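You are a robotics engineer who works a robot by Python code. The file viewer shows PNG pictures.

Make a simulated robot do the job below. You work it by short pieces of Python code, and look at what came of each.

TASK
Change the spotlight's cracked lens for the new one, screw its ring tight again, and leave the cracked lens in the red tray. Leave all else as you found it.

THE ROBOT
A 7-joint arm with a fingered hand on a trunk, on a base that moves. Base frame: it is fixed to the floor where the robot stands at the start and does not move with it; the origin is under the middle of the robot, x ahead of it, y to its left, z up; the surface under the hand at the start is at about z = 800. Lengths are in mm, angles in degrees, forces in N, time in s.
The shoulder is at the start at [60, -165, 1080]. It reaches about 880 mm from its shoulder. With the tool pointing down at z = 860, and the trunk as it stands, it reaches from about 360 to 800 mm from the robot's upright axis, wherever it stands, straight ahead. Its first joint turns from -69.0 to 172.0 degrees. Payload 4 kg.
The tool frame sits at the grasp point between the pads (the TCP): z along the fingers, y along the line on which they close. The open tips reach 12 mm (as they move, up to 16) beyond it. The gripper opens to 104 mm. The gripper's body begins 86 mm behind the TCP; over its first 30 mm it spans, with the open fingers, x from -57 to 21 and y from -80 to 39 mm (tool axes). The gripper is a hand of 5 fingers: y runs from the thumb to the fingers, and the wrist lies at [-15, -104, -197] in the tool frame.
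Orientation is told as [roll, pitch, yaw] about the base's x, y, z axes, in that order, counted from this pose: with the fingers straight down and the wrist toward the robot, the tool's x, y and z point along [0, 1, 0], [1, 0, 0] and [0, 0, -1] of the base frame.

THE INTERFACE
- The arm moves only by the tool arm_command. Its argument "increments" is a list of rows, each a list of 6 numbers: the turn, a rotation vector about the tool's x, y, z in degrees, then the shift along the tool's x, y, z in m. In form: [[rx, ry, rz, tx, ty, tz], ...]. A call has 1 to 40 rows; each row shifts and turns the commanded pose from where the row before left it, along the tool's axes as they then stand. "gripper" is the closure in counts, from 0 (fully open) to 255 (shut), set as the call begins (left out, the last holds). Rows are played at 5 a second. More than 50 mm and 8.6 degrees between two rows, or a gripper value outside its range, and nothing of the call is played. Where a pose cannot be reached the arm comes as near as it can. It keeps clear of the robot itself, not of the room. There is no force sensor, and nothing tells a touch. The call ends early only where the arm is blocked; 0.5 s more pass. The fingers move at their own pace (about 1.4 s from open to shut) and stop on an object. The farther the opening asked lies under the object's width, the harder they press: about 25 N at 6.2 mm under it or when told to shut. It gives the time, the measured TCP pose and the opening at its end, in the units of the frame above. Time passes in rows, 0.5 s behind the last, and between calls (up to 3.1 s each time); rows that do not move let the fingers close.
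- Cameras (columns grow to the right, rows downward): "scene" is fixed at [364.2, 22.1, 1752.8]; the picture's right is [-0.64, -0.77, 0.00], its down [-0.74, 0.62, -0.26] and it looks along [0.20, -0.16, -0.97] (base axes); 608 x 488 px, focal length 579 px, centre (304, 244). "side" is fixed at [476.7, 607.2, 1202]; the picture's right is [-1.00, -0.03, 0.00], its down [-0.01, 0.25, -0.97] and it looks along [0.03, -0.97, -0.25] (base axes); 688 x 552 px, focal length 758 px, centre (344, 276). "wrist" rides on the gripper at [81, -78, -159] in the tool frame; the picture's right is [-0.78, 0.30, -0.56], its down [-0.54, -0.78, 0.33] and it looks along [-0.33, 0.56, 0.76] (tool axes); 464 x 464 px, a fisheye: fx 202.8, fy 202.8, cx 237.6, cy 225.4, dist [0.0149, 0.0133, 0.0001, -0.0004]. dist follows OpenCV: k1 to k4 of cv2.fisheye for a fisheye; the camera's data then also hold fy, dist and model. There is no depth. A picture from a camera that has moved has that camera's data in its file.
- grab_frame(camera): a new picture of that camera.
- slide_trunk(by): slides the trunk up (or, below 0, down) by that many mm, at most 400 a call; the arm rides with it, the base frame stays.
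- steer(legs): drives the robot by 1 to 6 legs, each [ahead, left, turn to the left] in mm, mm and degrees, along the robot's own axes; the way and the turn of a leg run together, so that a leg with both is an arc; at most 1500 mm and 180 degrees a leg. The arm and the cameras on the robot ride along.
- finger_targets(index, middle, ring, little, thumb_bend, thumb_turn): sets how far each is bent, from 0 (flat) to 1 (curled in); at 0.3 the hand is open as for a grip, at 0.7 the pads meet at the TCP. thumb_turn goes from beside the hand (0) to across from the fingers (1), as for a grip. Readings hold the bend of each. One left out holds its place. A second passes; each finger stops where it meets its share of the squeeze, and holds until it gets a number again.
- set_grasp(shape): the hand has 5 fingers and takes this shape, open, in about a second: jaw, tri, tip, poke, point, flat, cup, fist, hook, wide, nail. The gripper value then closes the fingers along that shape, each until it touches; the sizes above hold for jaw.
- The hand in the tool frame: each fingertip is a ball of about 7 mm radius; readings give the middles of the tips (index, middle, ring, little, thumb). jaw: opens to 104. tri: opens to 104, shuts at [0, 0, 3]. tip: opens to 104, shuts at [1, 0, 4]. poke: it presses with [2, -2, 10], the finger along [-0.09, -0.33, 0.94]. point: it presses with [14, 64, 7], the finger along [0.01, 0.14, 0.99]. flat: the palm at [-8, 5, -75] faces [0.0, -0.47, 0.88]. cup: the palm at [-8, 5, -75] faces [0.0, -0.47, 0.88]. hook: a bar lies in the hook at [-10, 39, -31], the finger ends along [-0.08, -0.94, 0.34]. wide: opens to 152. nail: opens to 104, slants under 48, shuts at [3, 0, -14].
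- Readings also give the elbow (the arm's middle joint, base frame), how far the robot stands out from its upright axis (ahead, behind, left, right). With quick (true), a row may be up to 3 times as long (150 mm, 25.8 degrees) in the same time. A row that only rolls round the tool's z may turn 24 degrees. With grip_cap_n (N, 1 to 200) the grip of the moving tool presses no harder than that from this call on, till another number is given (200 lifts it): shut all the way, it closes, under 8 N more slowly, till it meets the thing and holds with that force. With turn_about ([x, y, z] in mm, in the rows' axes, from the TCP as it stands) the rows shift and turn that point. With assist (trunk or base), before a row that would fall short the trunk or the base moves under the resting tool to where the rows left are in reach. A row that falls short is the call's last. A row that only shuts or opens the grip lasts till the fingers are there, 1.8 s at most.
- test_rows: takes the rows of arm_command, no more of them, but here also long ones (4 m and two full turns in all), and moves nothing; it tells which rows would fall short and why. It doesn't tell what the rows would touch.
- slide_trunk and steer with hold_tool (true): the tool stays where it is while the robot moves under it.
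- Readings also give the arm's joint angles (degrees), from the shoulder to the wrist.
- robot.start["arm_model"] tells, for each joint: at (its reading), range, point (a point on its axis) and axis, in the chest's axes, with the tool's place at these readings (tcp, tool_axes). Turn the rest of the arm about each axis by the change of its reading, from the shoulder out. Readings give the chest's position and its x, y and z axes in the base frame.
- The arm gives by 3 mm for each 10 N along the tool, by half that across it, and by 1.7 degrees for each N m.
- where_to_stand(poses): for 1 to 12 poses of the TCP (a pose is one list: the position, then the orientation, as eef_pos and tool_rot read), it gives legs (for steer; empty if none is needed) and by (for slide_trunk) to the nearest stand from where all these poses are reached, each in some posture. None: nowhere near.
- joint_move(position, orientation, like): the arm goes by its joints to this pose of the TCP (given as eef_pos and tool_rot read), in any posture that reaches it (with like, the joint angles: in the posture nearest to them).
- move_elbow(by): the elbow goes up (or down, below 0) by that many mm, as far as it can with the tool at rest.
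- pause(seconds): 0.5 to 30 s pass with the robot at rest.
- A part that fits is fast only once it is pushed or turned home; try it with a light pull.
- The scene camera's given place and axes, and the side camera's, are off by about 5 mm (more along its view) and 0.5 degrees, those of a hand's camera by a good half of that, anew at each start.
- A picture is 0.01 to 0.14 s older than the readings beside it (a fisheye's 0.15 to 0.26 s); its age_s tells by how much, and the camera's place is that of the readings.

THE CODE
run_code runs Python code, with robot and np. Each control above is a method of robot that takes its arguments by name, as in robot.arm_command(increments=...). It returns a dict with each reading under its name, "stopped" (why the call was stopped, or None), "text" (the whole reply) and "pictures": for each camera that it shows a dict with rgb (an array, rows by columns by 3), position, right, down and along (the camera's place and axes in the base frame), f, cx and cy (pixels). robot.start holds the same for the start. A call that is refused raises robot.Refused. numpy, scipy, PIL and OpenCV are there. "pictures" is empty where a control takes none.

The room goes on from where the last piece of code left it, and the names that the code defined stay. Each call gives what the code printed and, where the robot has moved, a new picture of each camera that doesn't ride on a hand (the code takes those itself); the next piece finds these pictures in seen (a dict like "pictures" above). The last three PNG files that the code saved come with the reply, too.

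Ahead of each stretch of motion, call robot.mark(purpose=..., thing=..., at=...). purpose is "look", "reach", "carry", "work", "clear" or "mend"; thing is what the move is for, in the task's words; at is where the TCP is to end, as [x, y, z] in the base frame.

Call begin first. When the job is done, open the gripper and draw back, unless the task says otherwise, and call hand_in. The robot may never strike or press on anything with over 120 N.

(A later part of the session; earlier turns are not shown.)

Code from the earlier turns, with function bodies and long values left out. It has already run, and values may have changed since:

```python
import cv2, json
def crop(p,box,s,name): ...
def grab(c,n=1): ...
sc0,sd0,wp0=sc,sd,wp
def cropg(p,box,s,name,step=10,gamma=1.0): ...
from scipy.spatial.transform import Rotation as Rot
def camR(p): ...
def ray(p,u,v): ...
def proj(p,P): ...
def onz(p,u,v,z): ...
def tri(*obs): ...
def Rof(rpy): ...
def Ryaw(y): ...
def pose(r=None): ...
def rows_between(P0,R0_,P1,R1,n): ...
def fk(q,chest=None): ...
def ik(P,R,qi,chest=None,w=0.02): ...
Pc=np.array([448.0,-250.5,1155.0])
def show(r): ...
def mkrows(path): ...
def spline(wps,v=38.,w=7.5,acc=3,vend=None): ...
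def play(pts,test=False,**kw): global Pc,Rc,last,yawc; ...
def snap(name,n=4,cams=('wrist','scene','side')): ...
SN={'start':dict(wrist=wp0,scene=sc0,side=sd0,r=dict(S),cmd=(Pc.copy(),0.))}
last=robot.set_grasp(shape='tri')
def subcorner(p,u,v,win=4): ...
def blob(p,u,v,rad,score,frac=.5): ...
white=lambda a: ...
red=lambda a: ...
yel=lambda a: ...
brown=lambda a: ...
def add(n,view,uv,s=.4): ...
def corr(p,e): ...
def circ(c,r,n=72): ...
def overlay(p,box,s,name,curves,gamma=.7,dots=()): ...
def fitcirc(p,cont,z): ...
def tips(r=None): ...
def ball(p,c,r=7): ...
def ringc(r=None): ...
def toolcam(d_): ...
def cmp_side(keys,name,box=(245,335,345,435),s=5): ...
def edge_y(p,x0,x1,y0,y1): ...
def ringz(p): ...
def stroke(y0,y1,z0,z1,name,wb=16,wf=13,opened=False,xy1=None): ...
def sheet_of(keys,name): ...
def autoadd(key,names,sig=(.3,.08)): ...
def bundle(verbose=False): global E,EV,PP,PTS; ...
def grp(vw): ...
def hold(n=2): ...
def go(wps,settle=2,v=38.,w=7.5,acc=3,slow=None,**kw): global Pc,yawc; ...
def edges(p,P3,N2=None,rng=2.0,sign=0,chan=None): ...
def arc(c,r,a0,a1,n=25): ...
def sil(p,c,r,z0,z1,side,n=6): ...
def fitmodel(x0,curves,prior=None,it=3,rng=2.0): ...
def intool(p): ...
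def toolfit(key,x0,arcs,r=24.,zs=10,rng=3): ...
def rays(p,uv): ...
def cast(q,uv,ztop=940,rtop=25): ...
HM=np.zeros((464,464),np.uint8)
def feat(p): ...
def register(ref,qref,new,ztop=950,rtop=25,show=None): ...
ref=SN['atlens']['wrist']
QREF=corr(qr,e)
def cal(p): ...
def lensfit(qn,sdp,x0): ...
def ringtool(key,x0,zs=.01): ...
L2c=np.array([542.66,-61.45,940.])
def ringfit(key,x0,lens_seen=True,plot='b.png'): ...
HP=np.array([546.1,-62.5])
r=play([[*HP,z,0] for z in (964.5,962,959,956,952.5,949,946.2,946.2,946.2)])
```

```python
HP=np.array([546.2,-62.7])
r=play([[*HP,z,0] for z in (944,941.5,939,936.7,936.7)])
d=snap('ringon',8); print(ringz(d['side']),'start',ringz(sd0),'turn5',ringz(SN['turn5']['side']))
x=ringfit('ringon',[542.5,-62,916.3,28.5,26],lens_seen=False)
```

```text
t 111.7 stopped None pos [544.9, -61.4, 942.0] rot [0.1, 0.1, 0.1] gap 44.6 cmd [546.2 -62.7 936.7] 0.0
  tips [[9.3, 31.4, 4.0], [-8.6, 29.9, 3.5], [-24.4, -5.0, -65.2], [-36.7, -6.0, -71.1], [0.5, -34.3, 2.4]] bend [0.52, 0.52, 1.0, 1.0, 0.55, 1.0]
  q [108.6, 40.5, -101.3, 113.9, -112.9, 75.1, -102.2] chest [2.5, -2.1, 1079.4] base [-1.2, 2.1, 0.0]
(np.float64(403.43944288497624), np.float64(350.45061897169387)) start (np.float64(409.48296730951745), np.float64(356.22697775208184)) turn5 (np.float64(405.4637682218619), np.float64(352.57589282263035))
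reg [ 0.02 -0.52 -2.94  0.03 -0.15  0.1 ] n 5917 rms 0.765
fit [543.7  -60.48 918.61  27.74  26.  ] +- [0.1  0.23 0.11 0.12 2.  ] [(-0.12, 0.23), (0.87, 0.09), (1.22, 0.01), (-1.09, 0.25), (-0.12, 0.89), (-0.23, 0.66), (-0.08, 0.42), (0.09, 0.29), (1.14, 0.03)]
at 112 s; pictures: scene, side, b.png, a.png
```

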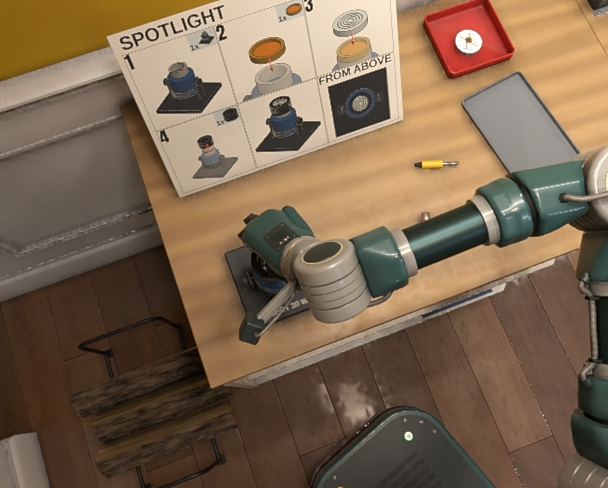

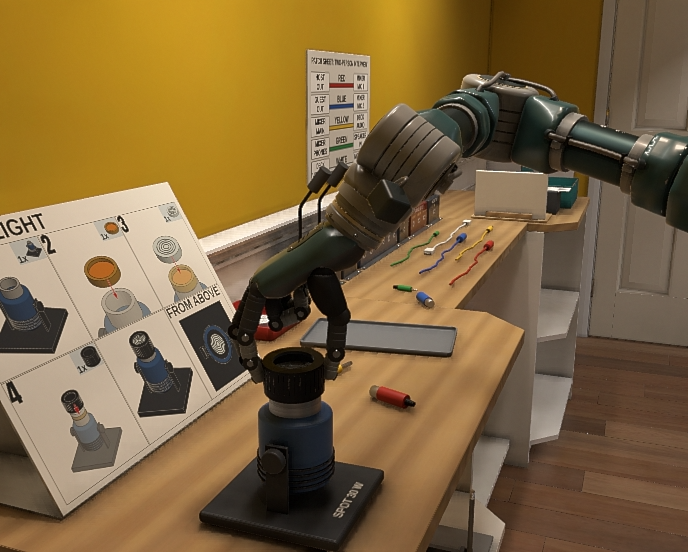

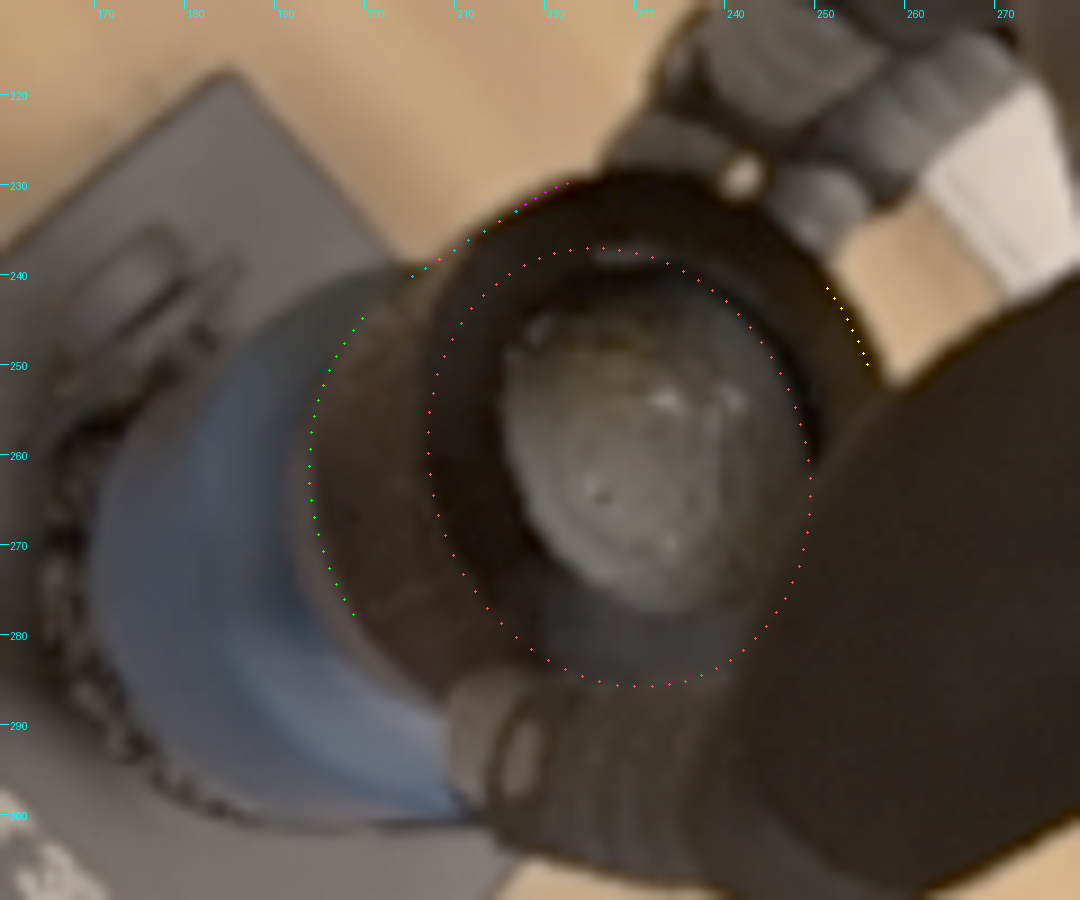

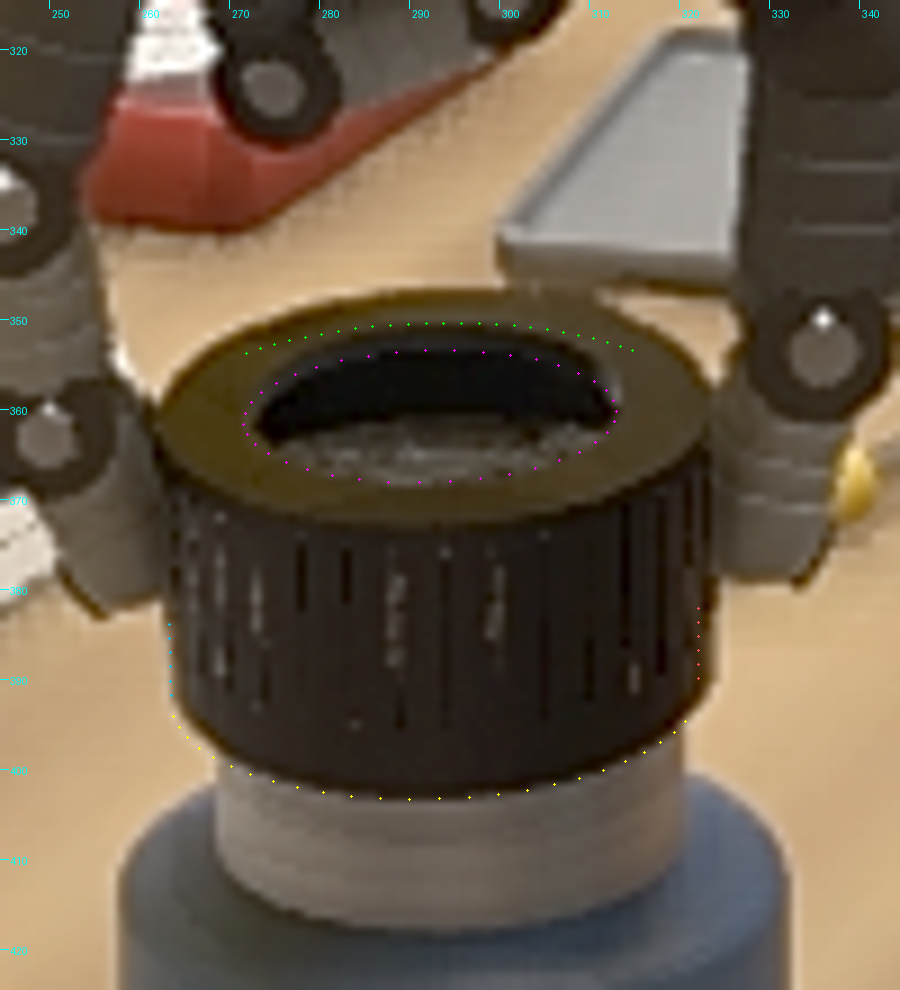

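```python
def tarc(x,r,h,a0,a1,n=20):
    Rm=Rot.from_rotvec(np.radians([x[3],x[4],0])).as_matrix()
    return arc([0,0,h],r,a0,a1,n)@Rm.T+x[:3]
def tsil(p,x,r,h0,h1,side,n=8):
    Rm=Rot.from_rotvec(np.radians([x[3],x[4],0])).as_matrix(); v=Rm.T@(cal(p)['position']-x[:3]); a=np.arctan2(v[1],v[0])+side*np.arccos(r/np.hypot(v[0],v[1]))
    return np.c_[np.full(n,r*np.cos(a)),np.full(n,r*np.sin(a)),np.linspace(h0,h1,n)]@Rm.T+x[:3]
def tiltfit(key,x0,wrist=True,plot=True):
    d=SN[key]; sdp=d['side']
    cur=[(sdp,lambda x:tarc(x,28.9,31,215,325)),(sdp,lambda x:tarc(x,28.9,31,30,150)),(sdp,lambda x:tarc(x,19.4,31,20,160)),(sdp,lambda x:tarc(x,28.5,0,15,165)),
          (sdp,lambda x:tsil(sdp,x,28.5,1,9,-1)),(sdp,lambda x:tsil(sdp,x,28.5,1,9,1))]
    if wrist:
        qn=register(ref,QREF,d['wrist'],ztop=x0[2]+31,rtop=28); qn['done']=True
        cur+=[(qn,lambda x:tarc(x,28.5,0,75,150)),(qn,lambda x:tarc(x,28.8,31,50,65,6)),(qn,lambda x:tarc(x,28.8,31,-45,-25,8)),(qn,lambda x:tsil(qn,x,28.5,3,28,-1)),(qn,lambda x:tarc(x,19.4,31,100,200))]
    x=fitmodel(x0,cur,prior=[3,3 if wrist else .01,5,8,8],rng=2.2,it=4)
    if plot:
        overlay(sdp,(245,330,345,425),9,'a.png',[c[1](x) for c in cur if c[0] is sdp],gamma=.6)
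        if wrist: overlay(qn,(160,210,280,310),9,'b.png',[c[1](x) for c in cur if c[0] is qn],gamma=.6)
    return x
tiltfit('ringhover',[542.4,-62.9,944.4,0,0],plot=False)
tiltfit('ringmid',[542.4,-62,924.4,0,0],plot=False)
x=tiltfit('ringon',[543,-62,920,-4.5,1.5])
print('tight ring at the start:'); fitmodel([542.5,-62.1,911.8,0,0],[(sd0,lambda x:tarc(x,28.9,31,215,325)),(sd0,lambda x:tarc(x,28.9,31,30,150)),(sd0,lambda x:tarc(x,28.5,0,15,165)),(sc0,lambda x:tarc(x,19.4,31,0,360,40)),(sd0,lambda x:tsil(sd0,x,28.5,1,9,-1)),(sd0,lambda x:tsil(sd0,x,28.5,1,9,1))])
```

```text
reg [ 0.   -0.23 -0.88  0.14 -0.19  0.22] n 5917 rms 0.753
fit [542.51 -62.82 944.5    0.22  -0.18] +- [0.1  0.14 0.08 0.13 0.2 ] [(-0.04, 0.15), (0.06, 0.24), (-0.14, 0.22), (0.22, 0.52), (0.06, 0.3), (0.37, 0.32), (-0.19, 0.47), (0.25, 0.15), (-0.09, 0.08), (-0.85, 0.1), (-0.51, 0.45)]
reg [-0.05 -0.84 -1.43 -0.02  0.04  0.13] n 5917 rms 0.624
fit [542.53 -61.75 924.42   0.26  -0.27] +- [0.11 0.12 0.08 0.18 0.18] [(-0.06, 0.44), (0.21, 0.18), (-0.21, 0.26), (0.05, 0.22), (-0.14, 0.09), (0.34, 0.37), (0.01, 0.46), (0.01, 0.14), (0.09, 0.07), (-0.76, 0.2), (-0.42, 0.39)]
reg [ 0.02 -0.52 -2.94  0.03 -0.15  0.1 ] n 5917 rms 0.765
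fit [542.96 -62.22 920.4   -4.61   0.47] +- [0.09 0.11 0.08 0.14 0.19] [(0.02, 0.23), (0.06, 0.19), (-0.21, 0.43), (0.06, 0.1), (-0.12, 0.3), (0.44, 0.21), (0.1, 0.54), (-0.19, 0.06), (0.01, 0.06), (-0.75, 0.48), (-0.26, 0.22)]
tight ring at the start:
fit [542.4  -62.03 911.89   0.14  -0.19] +- [0.09 0.16 0.08 0.15 0.2 ] [(-0.05, 0.11), (0.06, 0.19), (-0.02, 0.14), (0.05, 0.19), (0.02, 0.34), (0.21, 0.35)]
at 112 s; pictures: a.png, b.png
```

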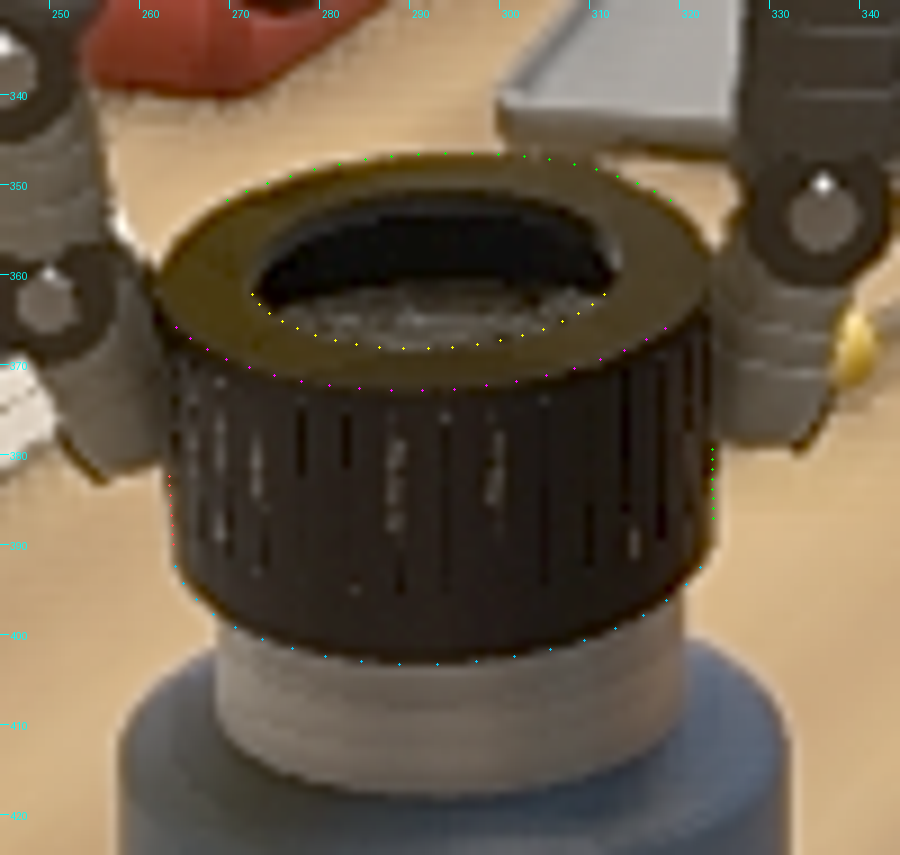

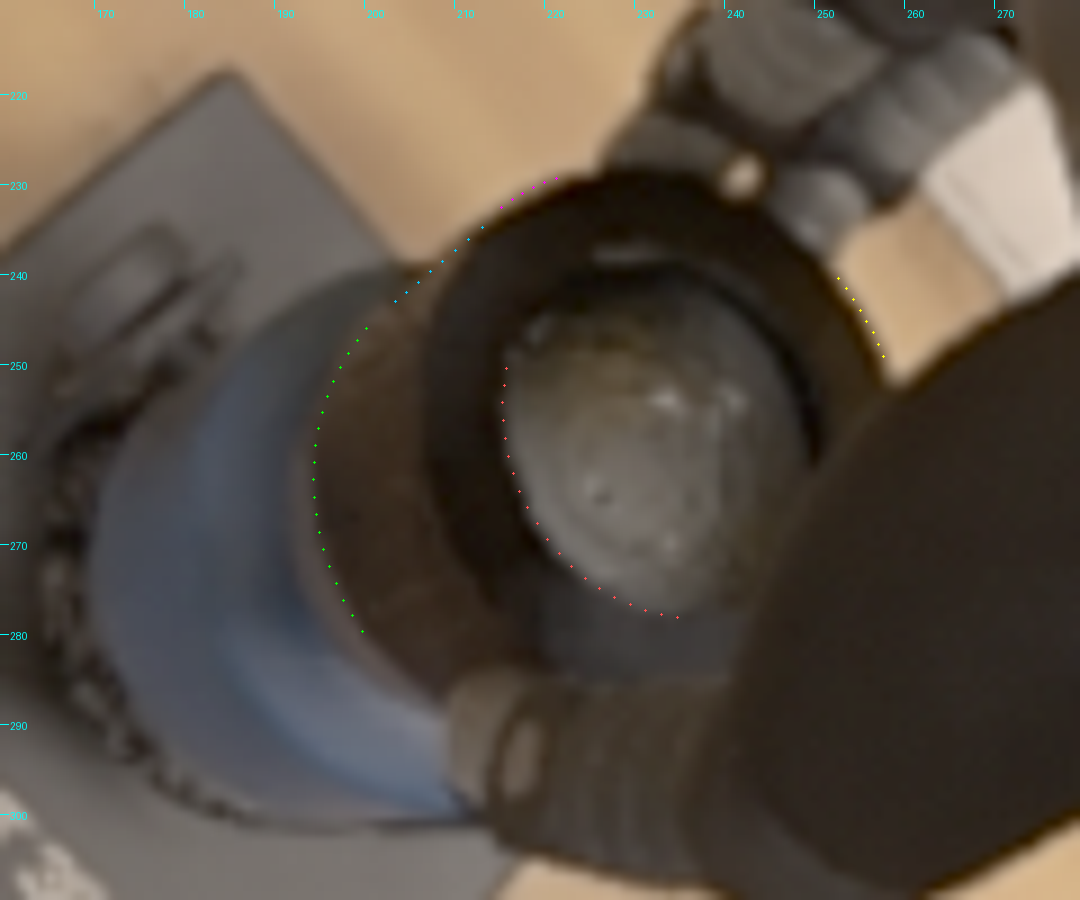

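```python
robot.mark(purpose='mend',thing="the spotlight's ring, caught on the neck's edge",at=[543,-63,939])
HP=np.array([545.6,-64.0])
r=play([[546.0,-63.0,939.5,0],[545.7,-63.7,941.2,0],[*HP,941.2,0],[*HP,940.2,0],[*HP,939,0],[*HP,939,0]])
d=snap('ringon2',8); print(ringz(d['side']))
x=tiltfit('ringon2',[542.5,-63,918,-3,0])
```

```text
t 113.3 stopped None pos [543.8, -62.8, 941.3] rot [0.2, 0.2, 0.0] gap 43.9 cmd [545.6 -64.  939. ] 0.0
  tips [[8.4, 29.5, 3.2], [-8.6, 29.9, 3.5], [-24.4, -5.0, -65.2], [-36.7, -6.0, -71.1], [0.5, -34.3, 2.4]] bend [0.52, 0.52, 1.0, 1.0, 0.55, 1.0]
  q [108.5, 41.0, -101.3, 114.4, -113.0, 75.1, -102.2] chest [3.6, -2.7, 1079.2] base [-1.2, 2.1, 0.0]
(np.float64(402.3401847429163), np.float64(349.6595701993376))
reg [ 0.01 -0.37 -1.85  0.21 -0.01  0.35] n 5917 rms 0.69
fit [542.19 -62.07 918.84   0.95  -0.13] +- [0.1  0.14 0.08 0.14 0.18] [(-0.05, 0.12), (0.14, 0.21), (-0.28, 0.42), (0.04, 0.21), (0.04, 0.34), (0.53, 0.15), (-0.14, 0.37), (-0.05, 0.17), (-0.24, 0.05), (-0.61, 0.35), (-0.21, 0.2)]
at 113 s; pictures: scene, side, a.png, b.png
```

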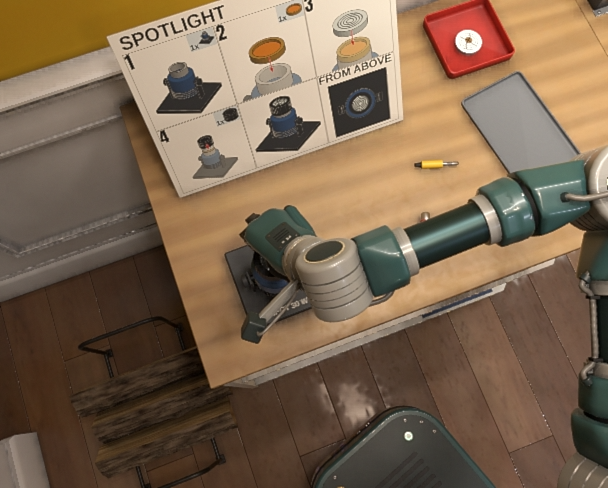

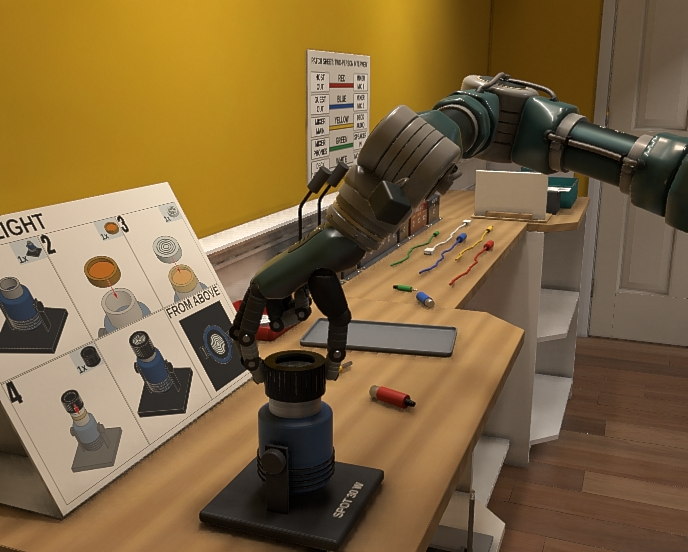

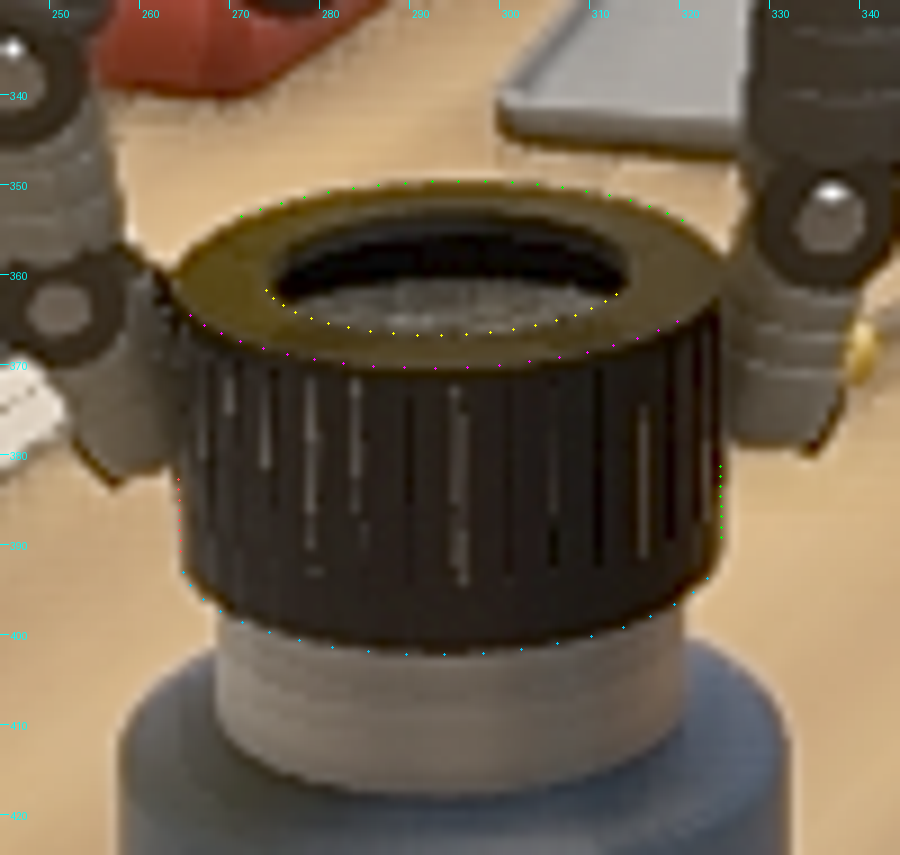

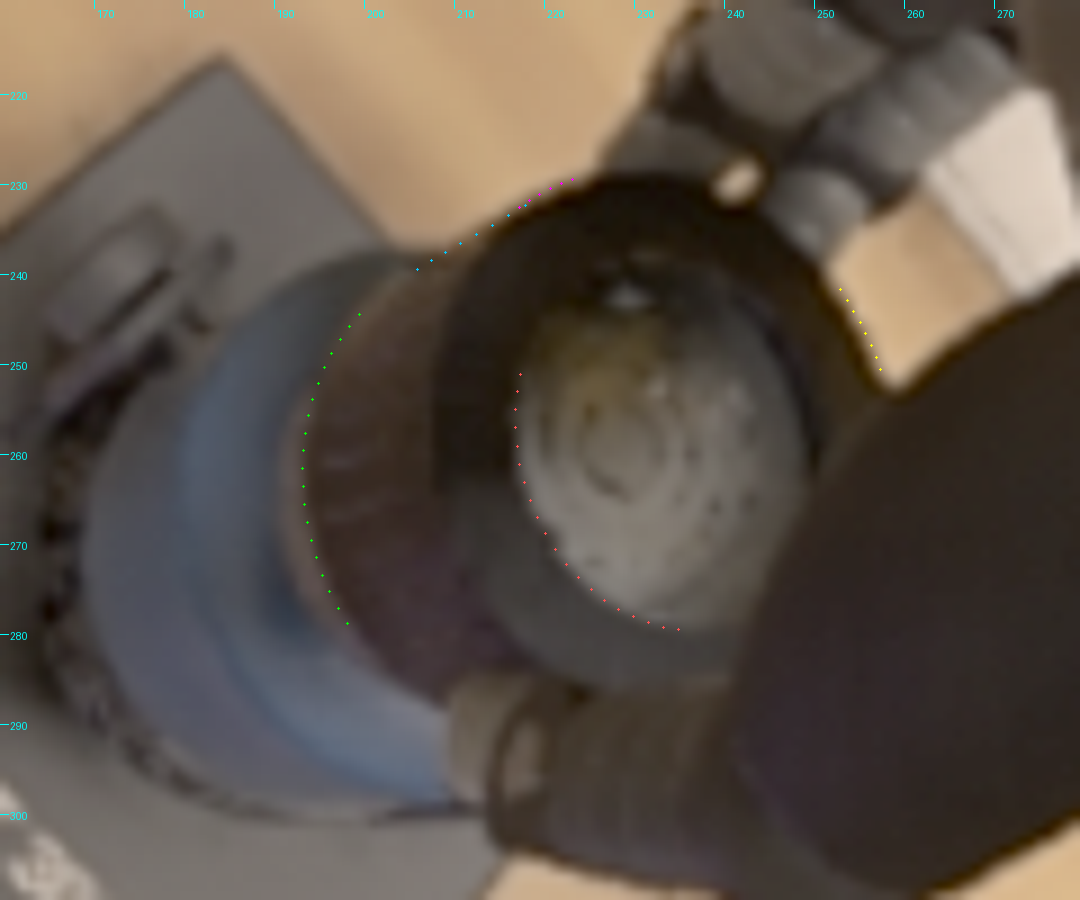

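```python
robot.mark(purpose='work',thing="screw the spotlight's ring tight",at=[543,-63,934])
HP=np.array([545.7,-63.6])
r=play([[*HP,937.7,0],[*HP,936.4,0],[*HP,936.4,0]])
d=snap('ringon3',8); print(ringz(d['side']))
x=tiltfit('ringon3',[542.4,-62,917,0,0])
```

```text
t 113.9 stopped None pos [542.9, -64.5, 938.0] rot [0.1, 0.1, 0.1] gap 43.9 cmd [545.7 -63.6 936.4] 0.0
  tips [[8.4, 29.5, 3.2], [-8.6, 29.9, 3.5], [-24.4, -5.0, -65.2], [-36.7, -6.0, -71.1], [0.5, -34.3, 2.4]] bend [0.52, 0.52, 1.0, 1.0, 0.55, 1.0]
  q [108.3, 40.9, -101.4, 114.5, -113.4, 75.0, -102.0] chest [3.6, -2.6, 1079.3] base [-1.2, 2.1, 0.0]
(np.float64(404.72810363936037), np.float64(351.6553654443877))
reg [ 0.01 -0.58 -2.74  0.   -0.16  0.17] n 5917 rms 0.701
fit [541.98 -62.18 916.52   0.19  -0.4 ] +- [0.1  0.13 0.07 0.12 0.15] [(0.03, 0.1), (0.06, 0.11), (-0.02, 0.27), (-0.09, 0.12), (-0.23, 0.33), (0.31, 0.11), (-0.04, 0.42), (-0.32, 0.17), (-0.17, 0.09), (-0.47, 0.42), (-0.03, 0.32)]
at 114 s; pictures: scene, side, a.png, b.png
```

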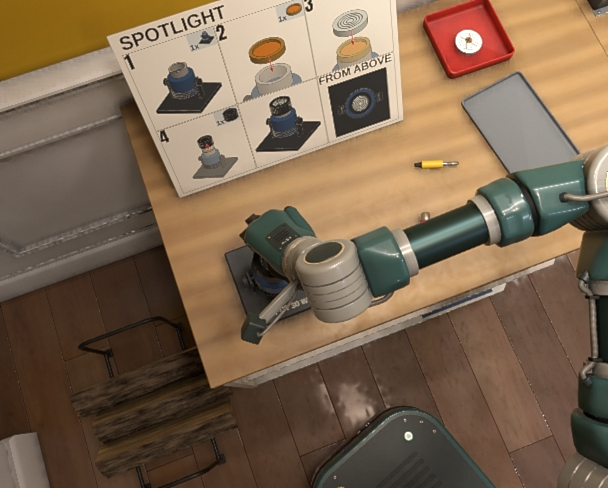

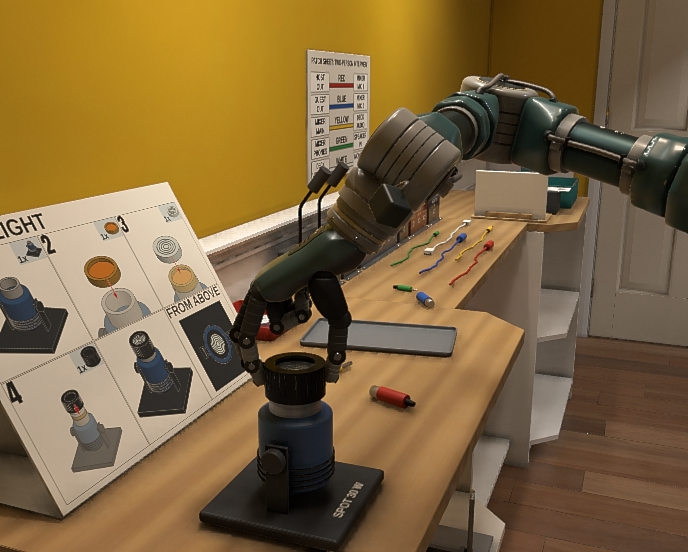

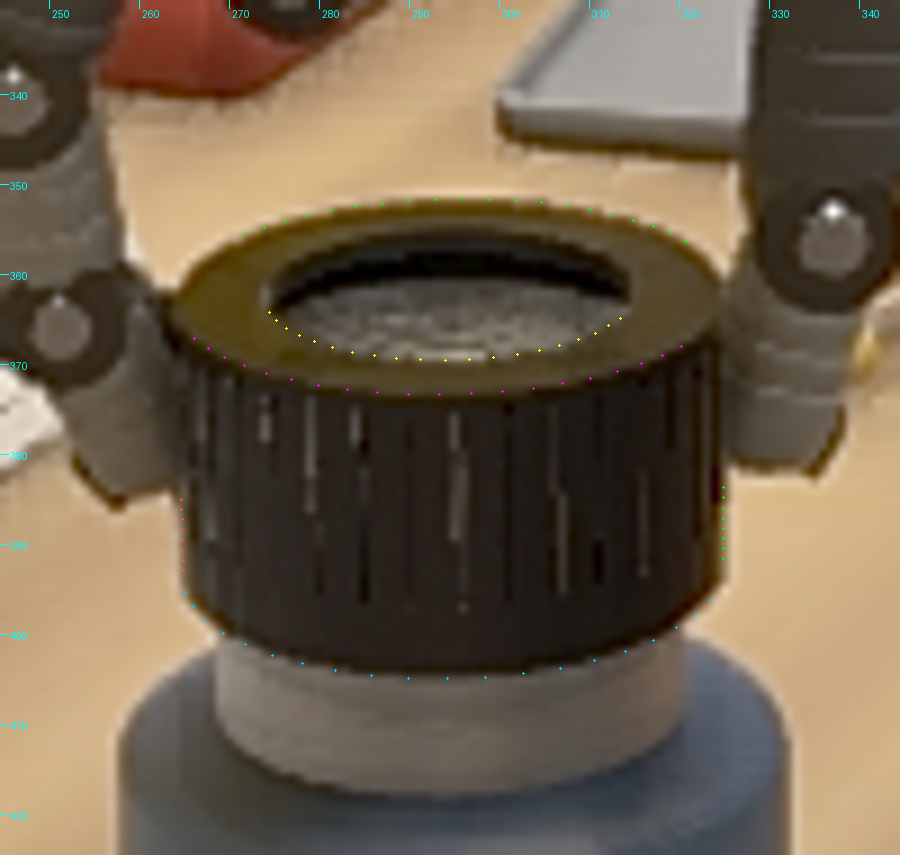

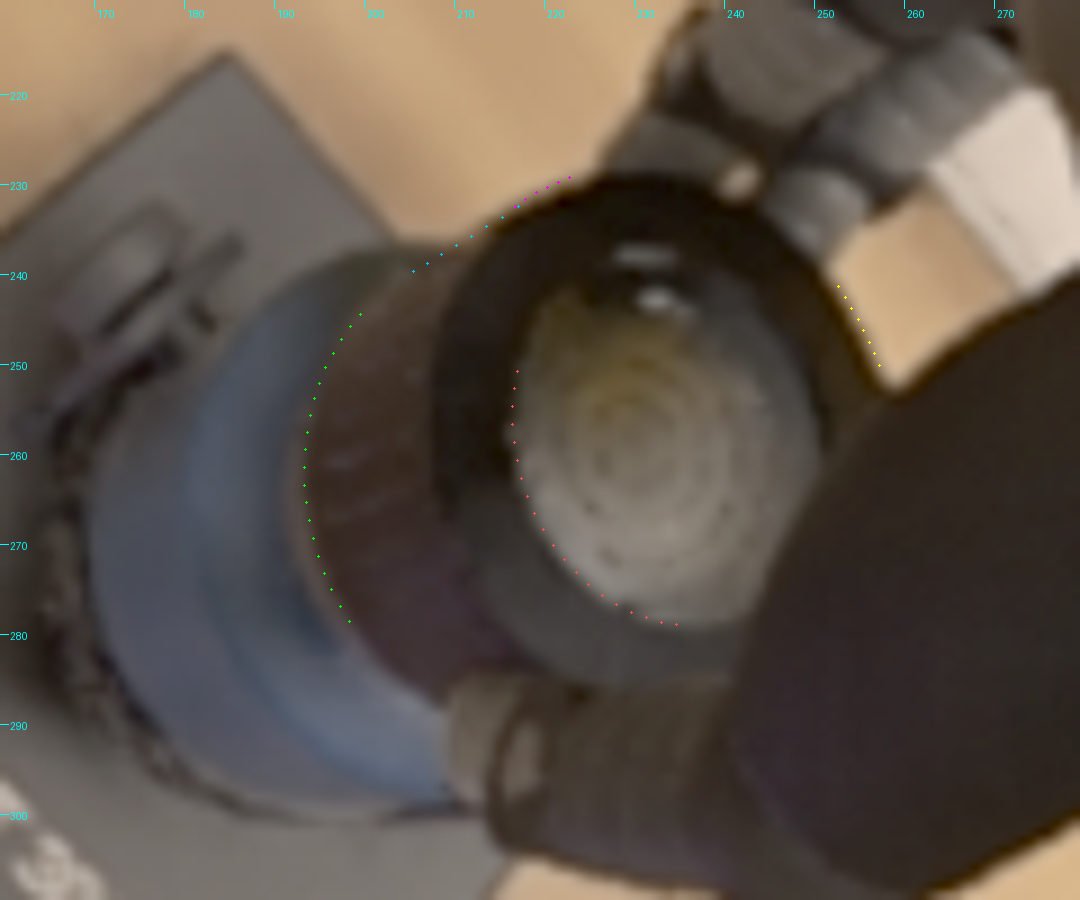

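```python
AC=np.array([544.5,-63.7]); OFF=np.array([0.3,-1.2,0])
def onaxis(y,z): return np.r_[AC-(Ryaw(y)@OFF)[:2],z,y]
def twist(y1,z1,w):
    pts=spline([[*Pc[:2],z1,y1]],w=w,acc=2); return [onaxis(a[3],a[2]) for a in pts]
def ringstate(key):
    sdp=SN[key]['side']; print(key,'edge',np.round(ringz(sdp),2))
pts=twist(-150,935.4,10); play(pts,test=True)
r=play(pts+[pts[-1]])
d=snap('in1',6); ringstate('in1')
cmp_side(['start','ringon3','in1'],'b.png')
cropg(d['wrist'],(150,180,320,330),6,'c.png',gamma=.7)
```

```text
16 every row is in reach
t 117.5 stopped None pos [542.2, -63.6, 937.6] rot [0.3, -0.3, -150.0] gap 43.9 cmd [543.3 -64.  935.4] -150.0
  tips [[8.1, 29.5, 3.5], [-8.1, 29.8, 3.7], [-24.9, -4.5, -66.1], [-36.7, -6.0, -71.1], [0.5, -34.3, 2.4]] bend [0.52, 0.52, 1.0, 1.0, 0.55, 1.0]
  q [110.5, 8.7, -119.8, 60.8, -50.4, 114.9, 14.6] chest [3.2, -1.0, 1079.6] base [-1.2, 2.1, 0.0]
in1 edge [405.46 352.55]
at 117 s; pictures: scene, side, b.png, c.png
```

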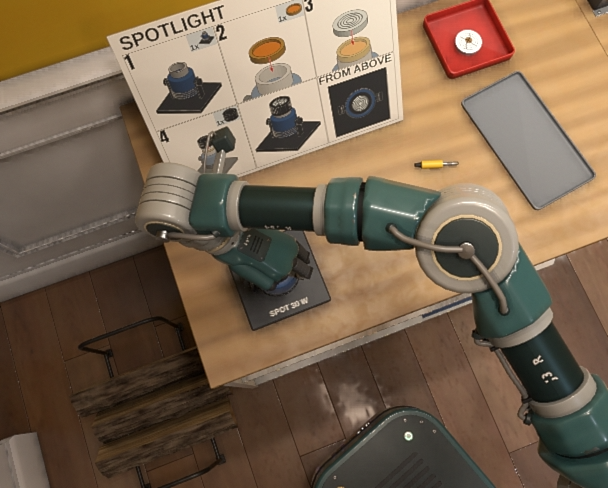

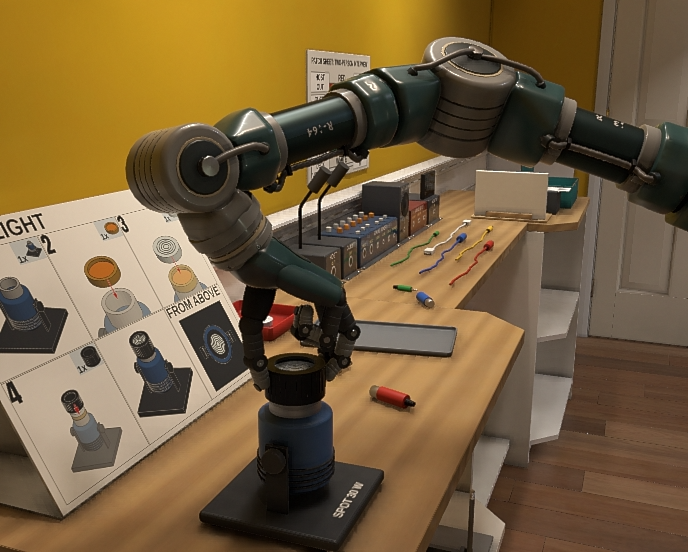

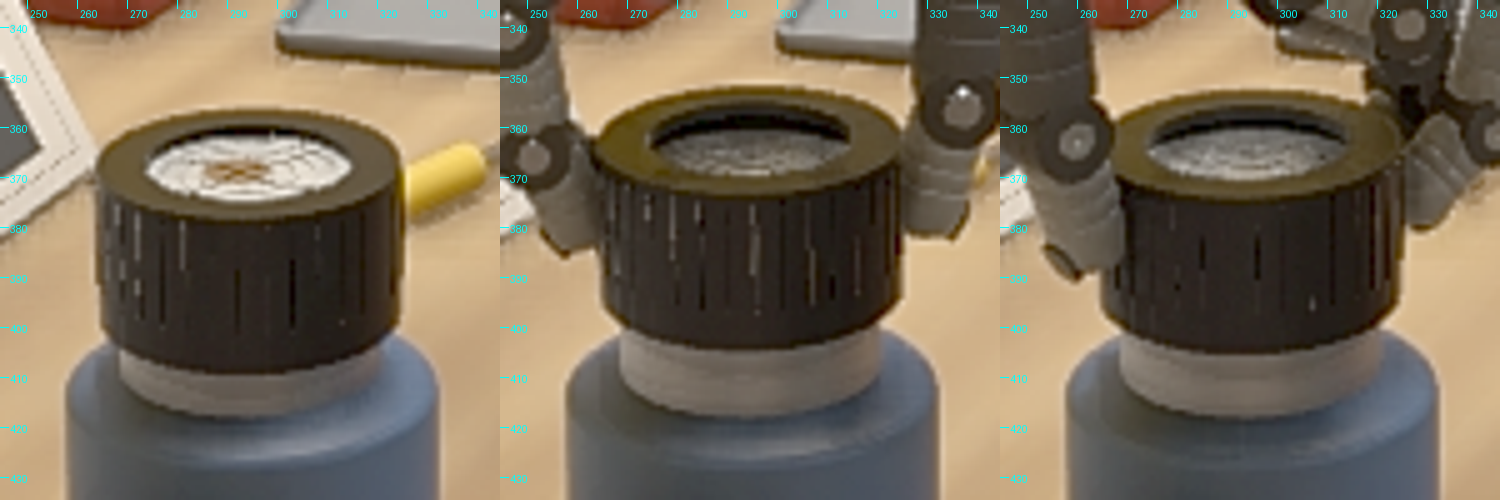

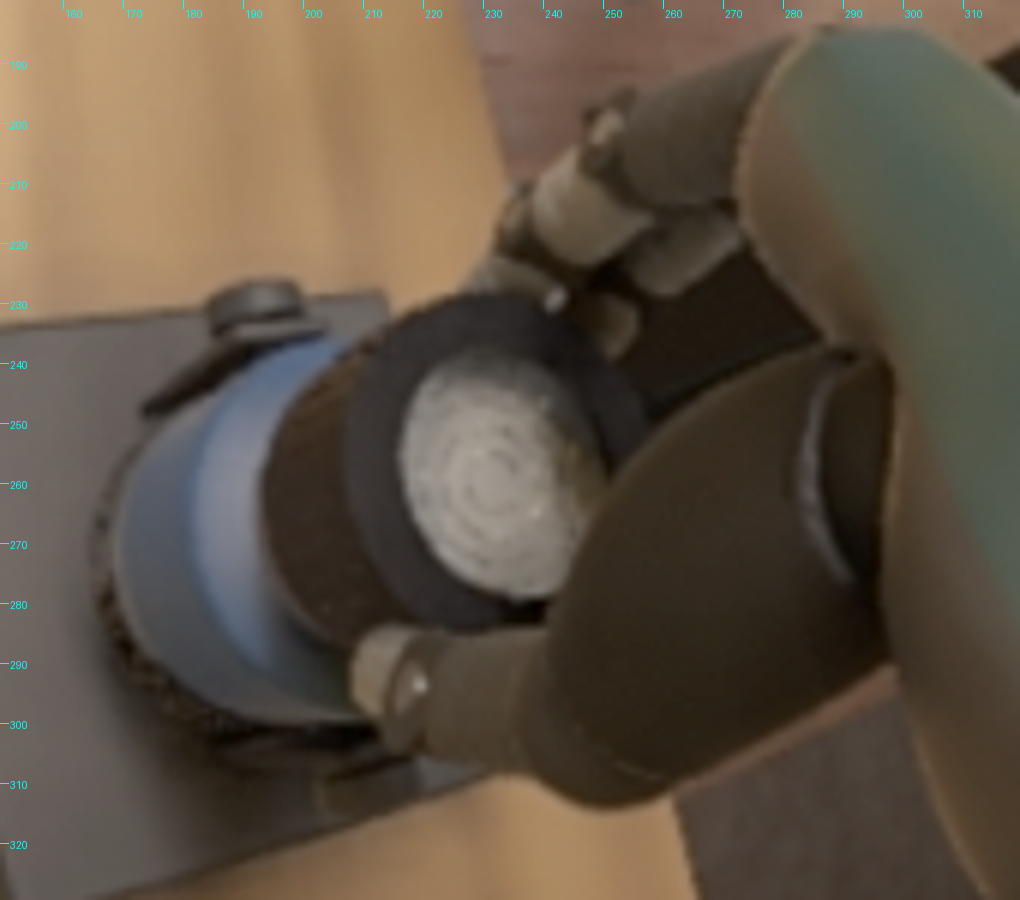

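```python
def screw(name,z0,z1,y0=45,y1=-150,wf=13):
    play(hold(1)+twist(y0,z0,16),gripper=70)
    pts=twist(y1,z1,wf)
    play(hold(1)+pts,gripper=255)
    d=snap(name,4); ringstate(name); return ringz(d['side'])
e0=ringz(SN['in1']['side'])
for i,z in enumerate((935.8,935.0,934.2,933.4)):
    e=screw('in%d'%(i+2),z,z-1.3)
    step=(e[0]+e[1]-e0[0]-e0[1])/2; e0=e; print('step',round(step,2))
    if not .45<step<1.2 or last['stopped']: break
cmp_side(['start','in1','in%d'%(i+2)],'b.png')
cropg(SN['in%d'%(i+2)]['wrist'],(150,180,320,330),6,'c.png',gamma=.7)
```

```text
t 122.6 stopped None pos [541.3, -62.1, 935.3] rot [0.1, -0.2, 44.9] gap 75.3 cmd [545.6 -63.1 935.8] 45.0
  tips [[7.8, 43.7, 3.9], [-7.0, 45.0, 4.0], [-24.9, -6.8, -54.5], [-36.1, -7.4, -61.9], [0.7, -46.2, 2.1]] bend [0.41, 0.41, 0.95, 0.96, 0.41, 0.99]
  q [115.9, 46.3, -113.8, 108.1, -84.9, 44.4, -163.0] chest [2.8, -1.9, 1079.5] base [-1.2, 2.1, 0.0]
t 127.6 stopped None pos [541.5, -66.0, 934.6] rot [0.2, 0.0, -150.2] gap 43.3 cmd [543.3 -64.  934.5] -150.0
  tips [[9.2, 29.3, 4.0], [-9.0, 29.3, 4.4], [-25.9, -5.2, -65.3], [-36.6, -5.8, -70.1], [-1.3, -35.2, 3.1]] bend [0.53, 0.53, 1.0, 1.0, 0.55, 1.0]
  q [111.3, 9.0, -121.4, 61.9, -49.2, 113.4, 14.6] chest [4.4, -1.1, 1079.8] base [-1.2, 2.0, 0.0]
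in2 edge [406.54 353.15]
step 0.84
t 132.0 stopped None pos [542.1, -61.1, 934.5] rot [0.1, -0.4, 45.0] gap 75.9 cmd [545.6 -63.1 935. ] 45.0
  tips [[9.0, 44.2, 4.4], [-7.7, 45.5, 4.7], [-25.1, -7.4, -56.3], [-35.9, -8.5, -62.1], [-0.4, -45.5, 2.5]] bend [0.41, 0.41, 0.95, 0.96, 0.41, 0.99]
  q [117.0, 46.2, -115.2, 108.3, -84.2, 43.5, -163.4] chest [3.6, -2.9, 1079.9] base [-1.2, 2.1, 0.0]
t 136.6 stopped None pos [541.6, -63.1, 934.7] rot [0.3, -0.1, -150.2] gap 44.0 cmd [543.3 -64.  933.7] -150.0
  tips [[9.5, 30.6, 3.6], [-8.8, 30.1, 4.6], [-26.0, -5.1, -65.1], [-36.9, -4.9, -70.4], [-1.0, -33.7, 2.5]] bend [0.52, 0.52, 1.0, 1.0, 0.55, 1.0]
  q [111.5, 8.5, -122.3, 61.7, -48.6, 113.0, 14.2] chest [5.6, -1.1, 1080.9] base [-1.1, 2.0, 0.0]
in3 edge [407.22 353.81]
step 0.67
t 141.2 stopped None pos [541.3, -62.4, 932.8] rot [0.2, -0.3, 45.1] gap 74.7 cmd [545.6 -63.1 934.2] 45.0
  tips [[9.1, 44.4, 3.9], [-8.4, 43.9, 3.8], [-25.0, -6.6, -56.5], [-36.0, -8.4, -61.3], [0.5, -46.0, 2.2]] bend [0.41, 0.41, 0.95, 0.96, 0.41, 0.99]
  q [117.4, 46.0, -116.1, 108.3, -83.9, 42.8, -163.5] chest [3.9, -3.3, 1079.8] base [-1.2, 2.1, 0.0]
t 146.0 stopped None pos [542.5, -64.2, 931.4] rot [0.5, 0.0, -150.0] gap 43.1 cmd [543.3 -64.  932.9] -150.0
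  tips [[10.0, 29.0, 3.9], [-7.9, 30.8, 3.7], [-24.9, -5.1, -65.1], [-36.5, -5.4, -70.3], [0.0, -35.2, 3.0]] bend [0.53, 0.53, 1.0, 1.0, 0.55, 1.0]
  q [111.8, 8.7, -122.7, 62.5, -48.5, 112.4, 14.4] chest [5.7, -0.8, 1079.5] base [-1.2, 2.0, 0.0]
in4 edge [408.14 354.61]
step 0.87
t 150.7 stopped None pos [540.3, -62.8, 932.6] rot [0.0, -0.3, 45.0] gap 73.6 cmd [545.6 -63.1 933.4] 45.0
  tips [[9.8, 43.0, 4.0], [-9.0, 44.6, 4.1], [-24.9, -6.8, -55.8], [-37.0, -7.9, -61.7], [0.3, -46.1, 3.5]] bend [0.41, 0.41, 0.95, 0.96, 0.42, 0.99]
  q [118.5, 45.6, -118.0, 108.7, -84.1, 41.4, -162.9] chest [2.9, -2.5, 1079.7] base [-1.2, 2.1, 0.0]
t 155.2 stopped None pos [540.6, -63.8, 930.1] rot [0.7, 0.0, -150.1] gap 43.0 cmd [543.3 -64.  932.1] -150.0
  tips [[9.8, 29.5, 4.2], [-8.2, 30.0, 4.0], [-25.2, -5.6, -65.9], [-37.1, -4.8, -70.1], [-1.0, -34.9, 2.5]] bend [0.52, 0.52, 1.0, 1.0, 0.55, 1.0]
  q [112.3, 8.3, -123.8, 62.7, -47.7, 111.7, 14.2] chest [6.7, -2.2, 1078.8] base [-1.2, 2.0, 0.0]
in5 edge [408.61 355.64]
step 0.74
at 155 s; pictures: scene, side, b.png, c.png
```

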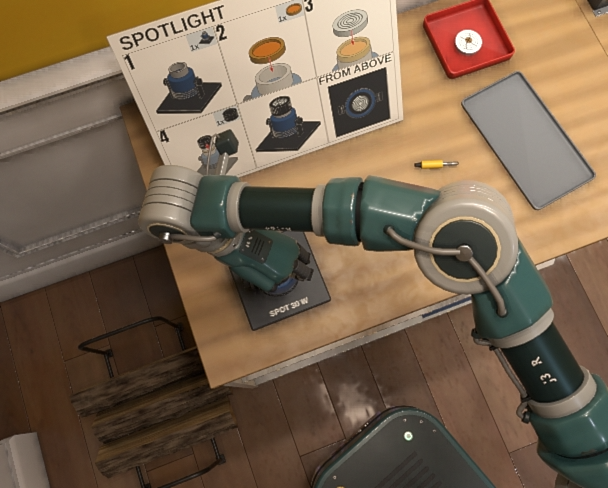

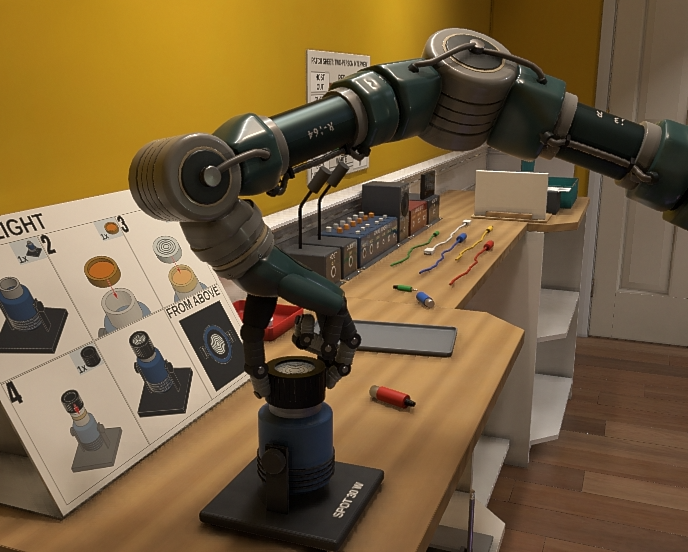

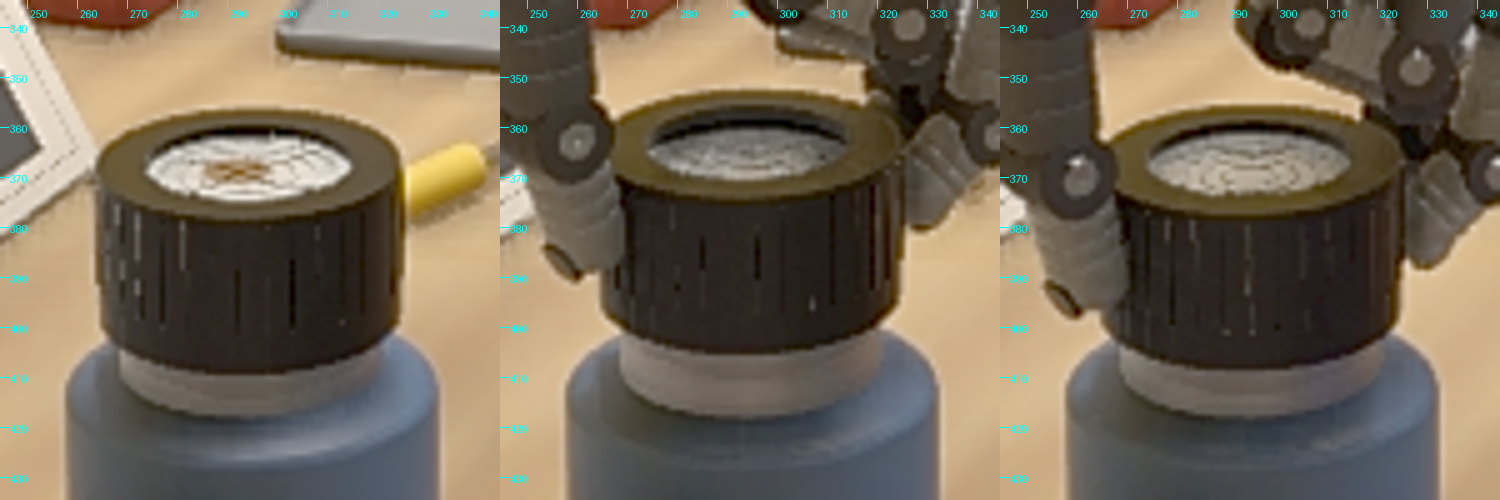

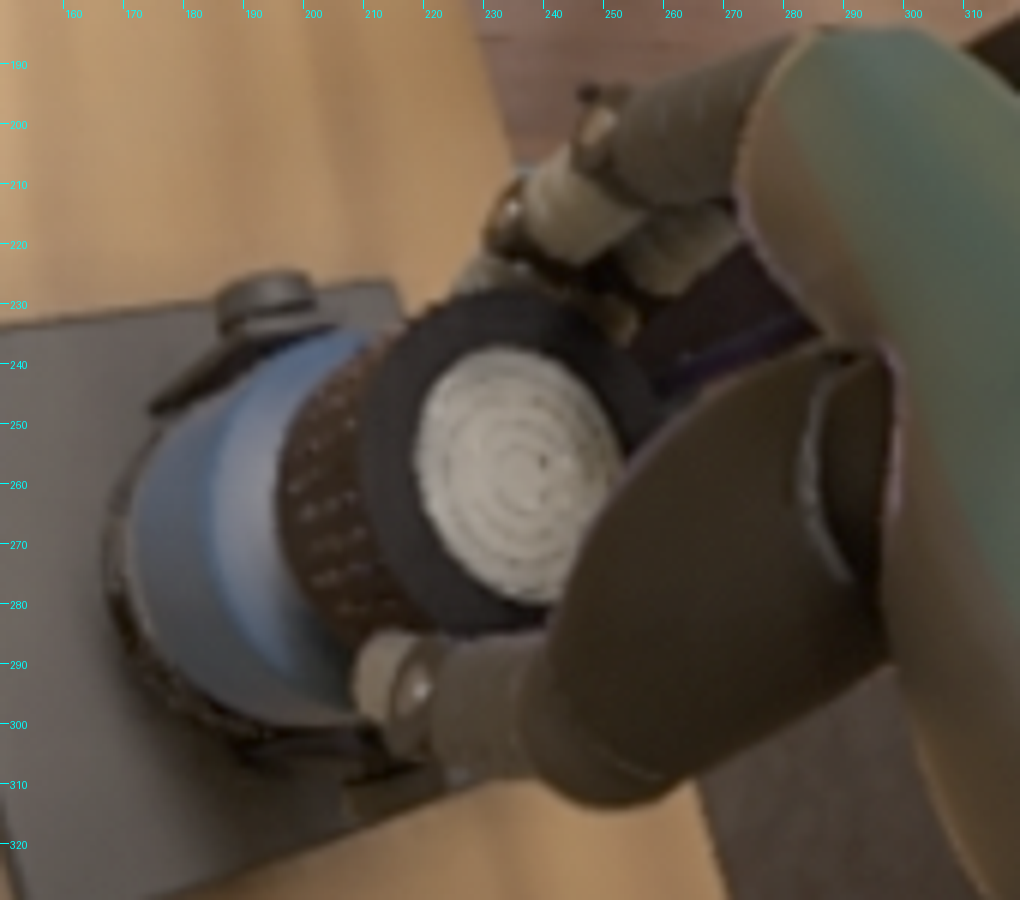

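```python
AC=np.array([545.3,-63.9])
play(hold(1)+twist(45,934.0,16),gripper=70)
pts=twist(-95,933.0,12)
r=play(hold(1)+pts+[pts[-1]],gripper=255)
d=snap('in6',6); ringstate('in6')
def platecheck(k):
    a=SN[k]['side']; 
    def sh(box):
        A=cv2.cvtColor(sd0['rgb'],cv2.COLOR_RGB2GRAY).astype(np.float32)[box[1]:box[3],box[0]:box[2]]; B=cv2.cvtColor(a['rgb'],cv2.COLOR_RGB2GRAY).astype(np.float32)[box[1]:box[3],box[0]:box[2]]
        w=np.eye(2,3,dtype=np.float32); cv2.findTransformECC(A,B,w,cv2.MOTION_TRANSLATION,(3,50,1e-5),None,3); return w[:,2].round(2)
    print('plate corners moved px',sh((190,495,225,535)),sh((365,460,395,490)))
platecheck('in6')
cmp_side(['start','in5','in6'],'b.png')
cropg(d['wrist'],(150,180,320,330),6,'c.png',gamma=.7)
```

```text
t 159.6 stopped None pos [541.2, -63.2, 930.2] rot [0.0, 0.0, 45.1] gap 74.0 cmd [546.4 -63.3 934. ] 45.0
  tips [[8.6, 44.9, 3.9], [-7.8, 45.0, 3.8], [-25.3, -7.2, -55.8], [-36.8, -7.7, -62.2], [-0.1, -45.5, 2.5]] bend [0.41, 0.41, 0.95, 0.96, 0.42, 0.99]
  q [118.9, 45.2, -118.5, 108.5, -83.6, 41.4, -163.1] chest [2.8, -2.8, 1080.0] base [-1.2, 2.1, 0.0]
t 163.9 stopped None pos [542.9, -63.1, 929.3] rot [0.5, -0.1, -95.2] gap 43.7 cmd [544.9 -65.1 933. ] -95.0
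  tips [[9.3, 29.7, 3.6], [-9.1, 31.2, 4.7], [-24.5, -4.0, -65.8], [-36.8, -5.3, -70.0], [2.0, -34.2, 3.1]] bend [0.52, 0.52, 1.0, 1.0, 0.55, 1.0]
  q [119.8, 9.7, -124.4, 84.3, -71.7, 101.7, -24.4] chest [5.2, -0.2, 1079.1] base [-1.1, 2.1, 0.0]
in6 edge [409.58 356.32]
plate corners moved px [0.14 0.26] [ 0.01 -0.14]
at 164 s; pictures: scene, side, b.png, c.png
```

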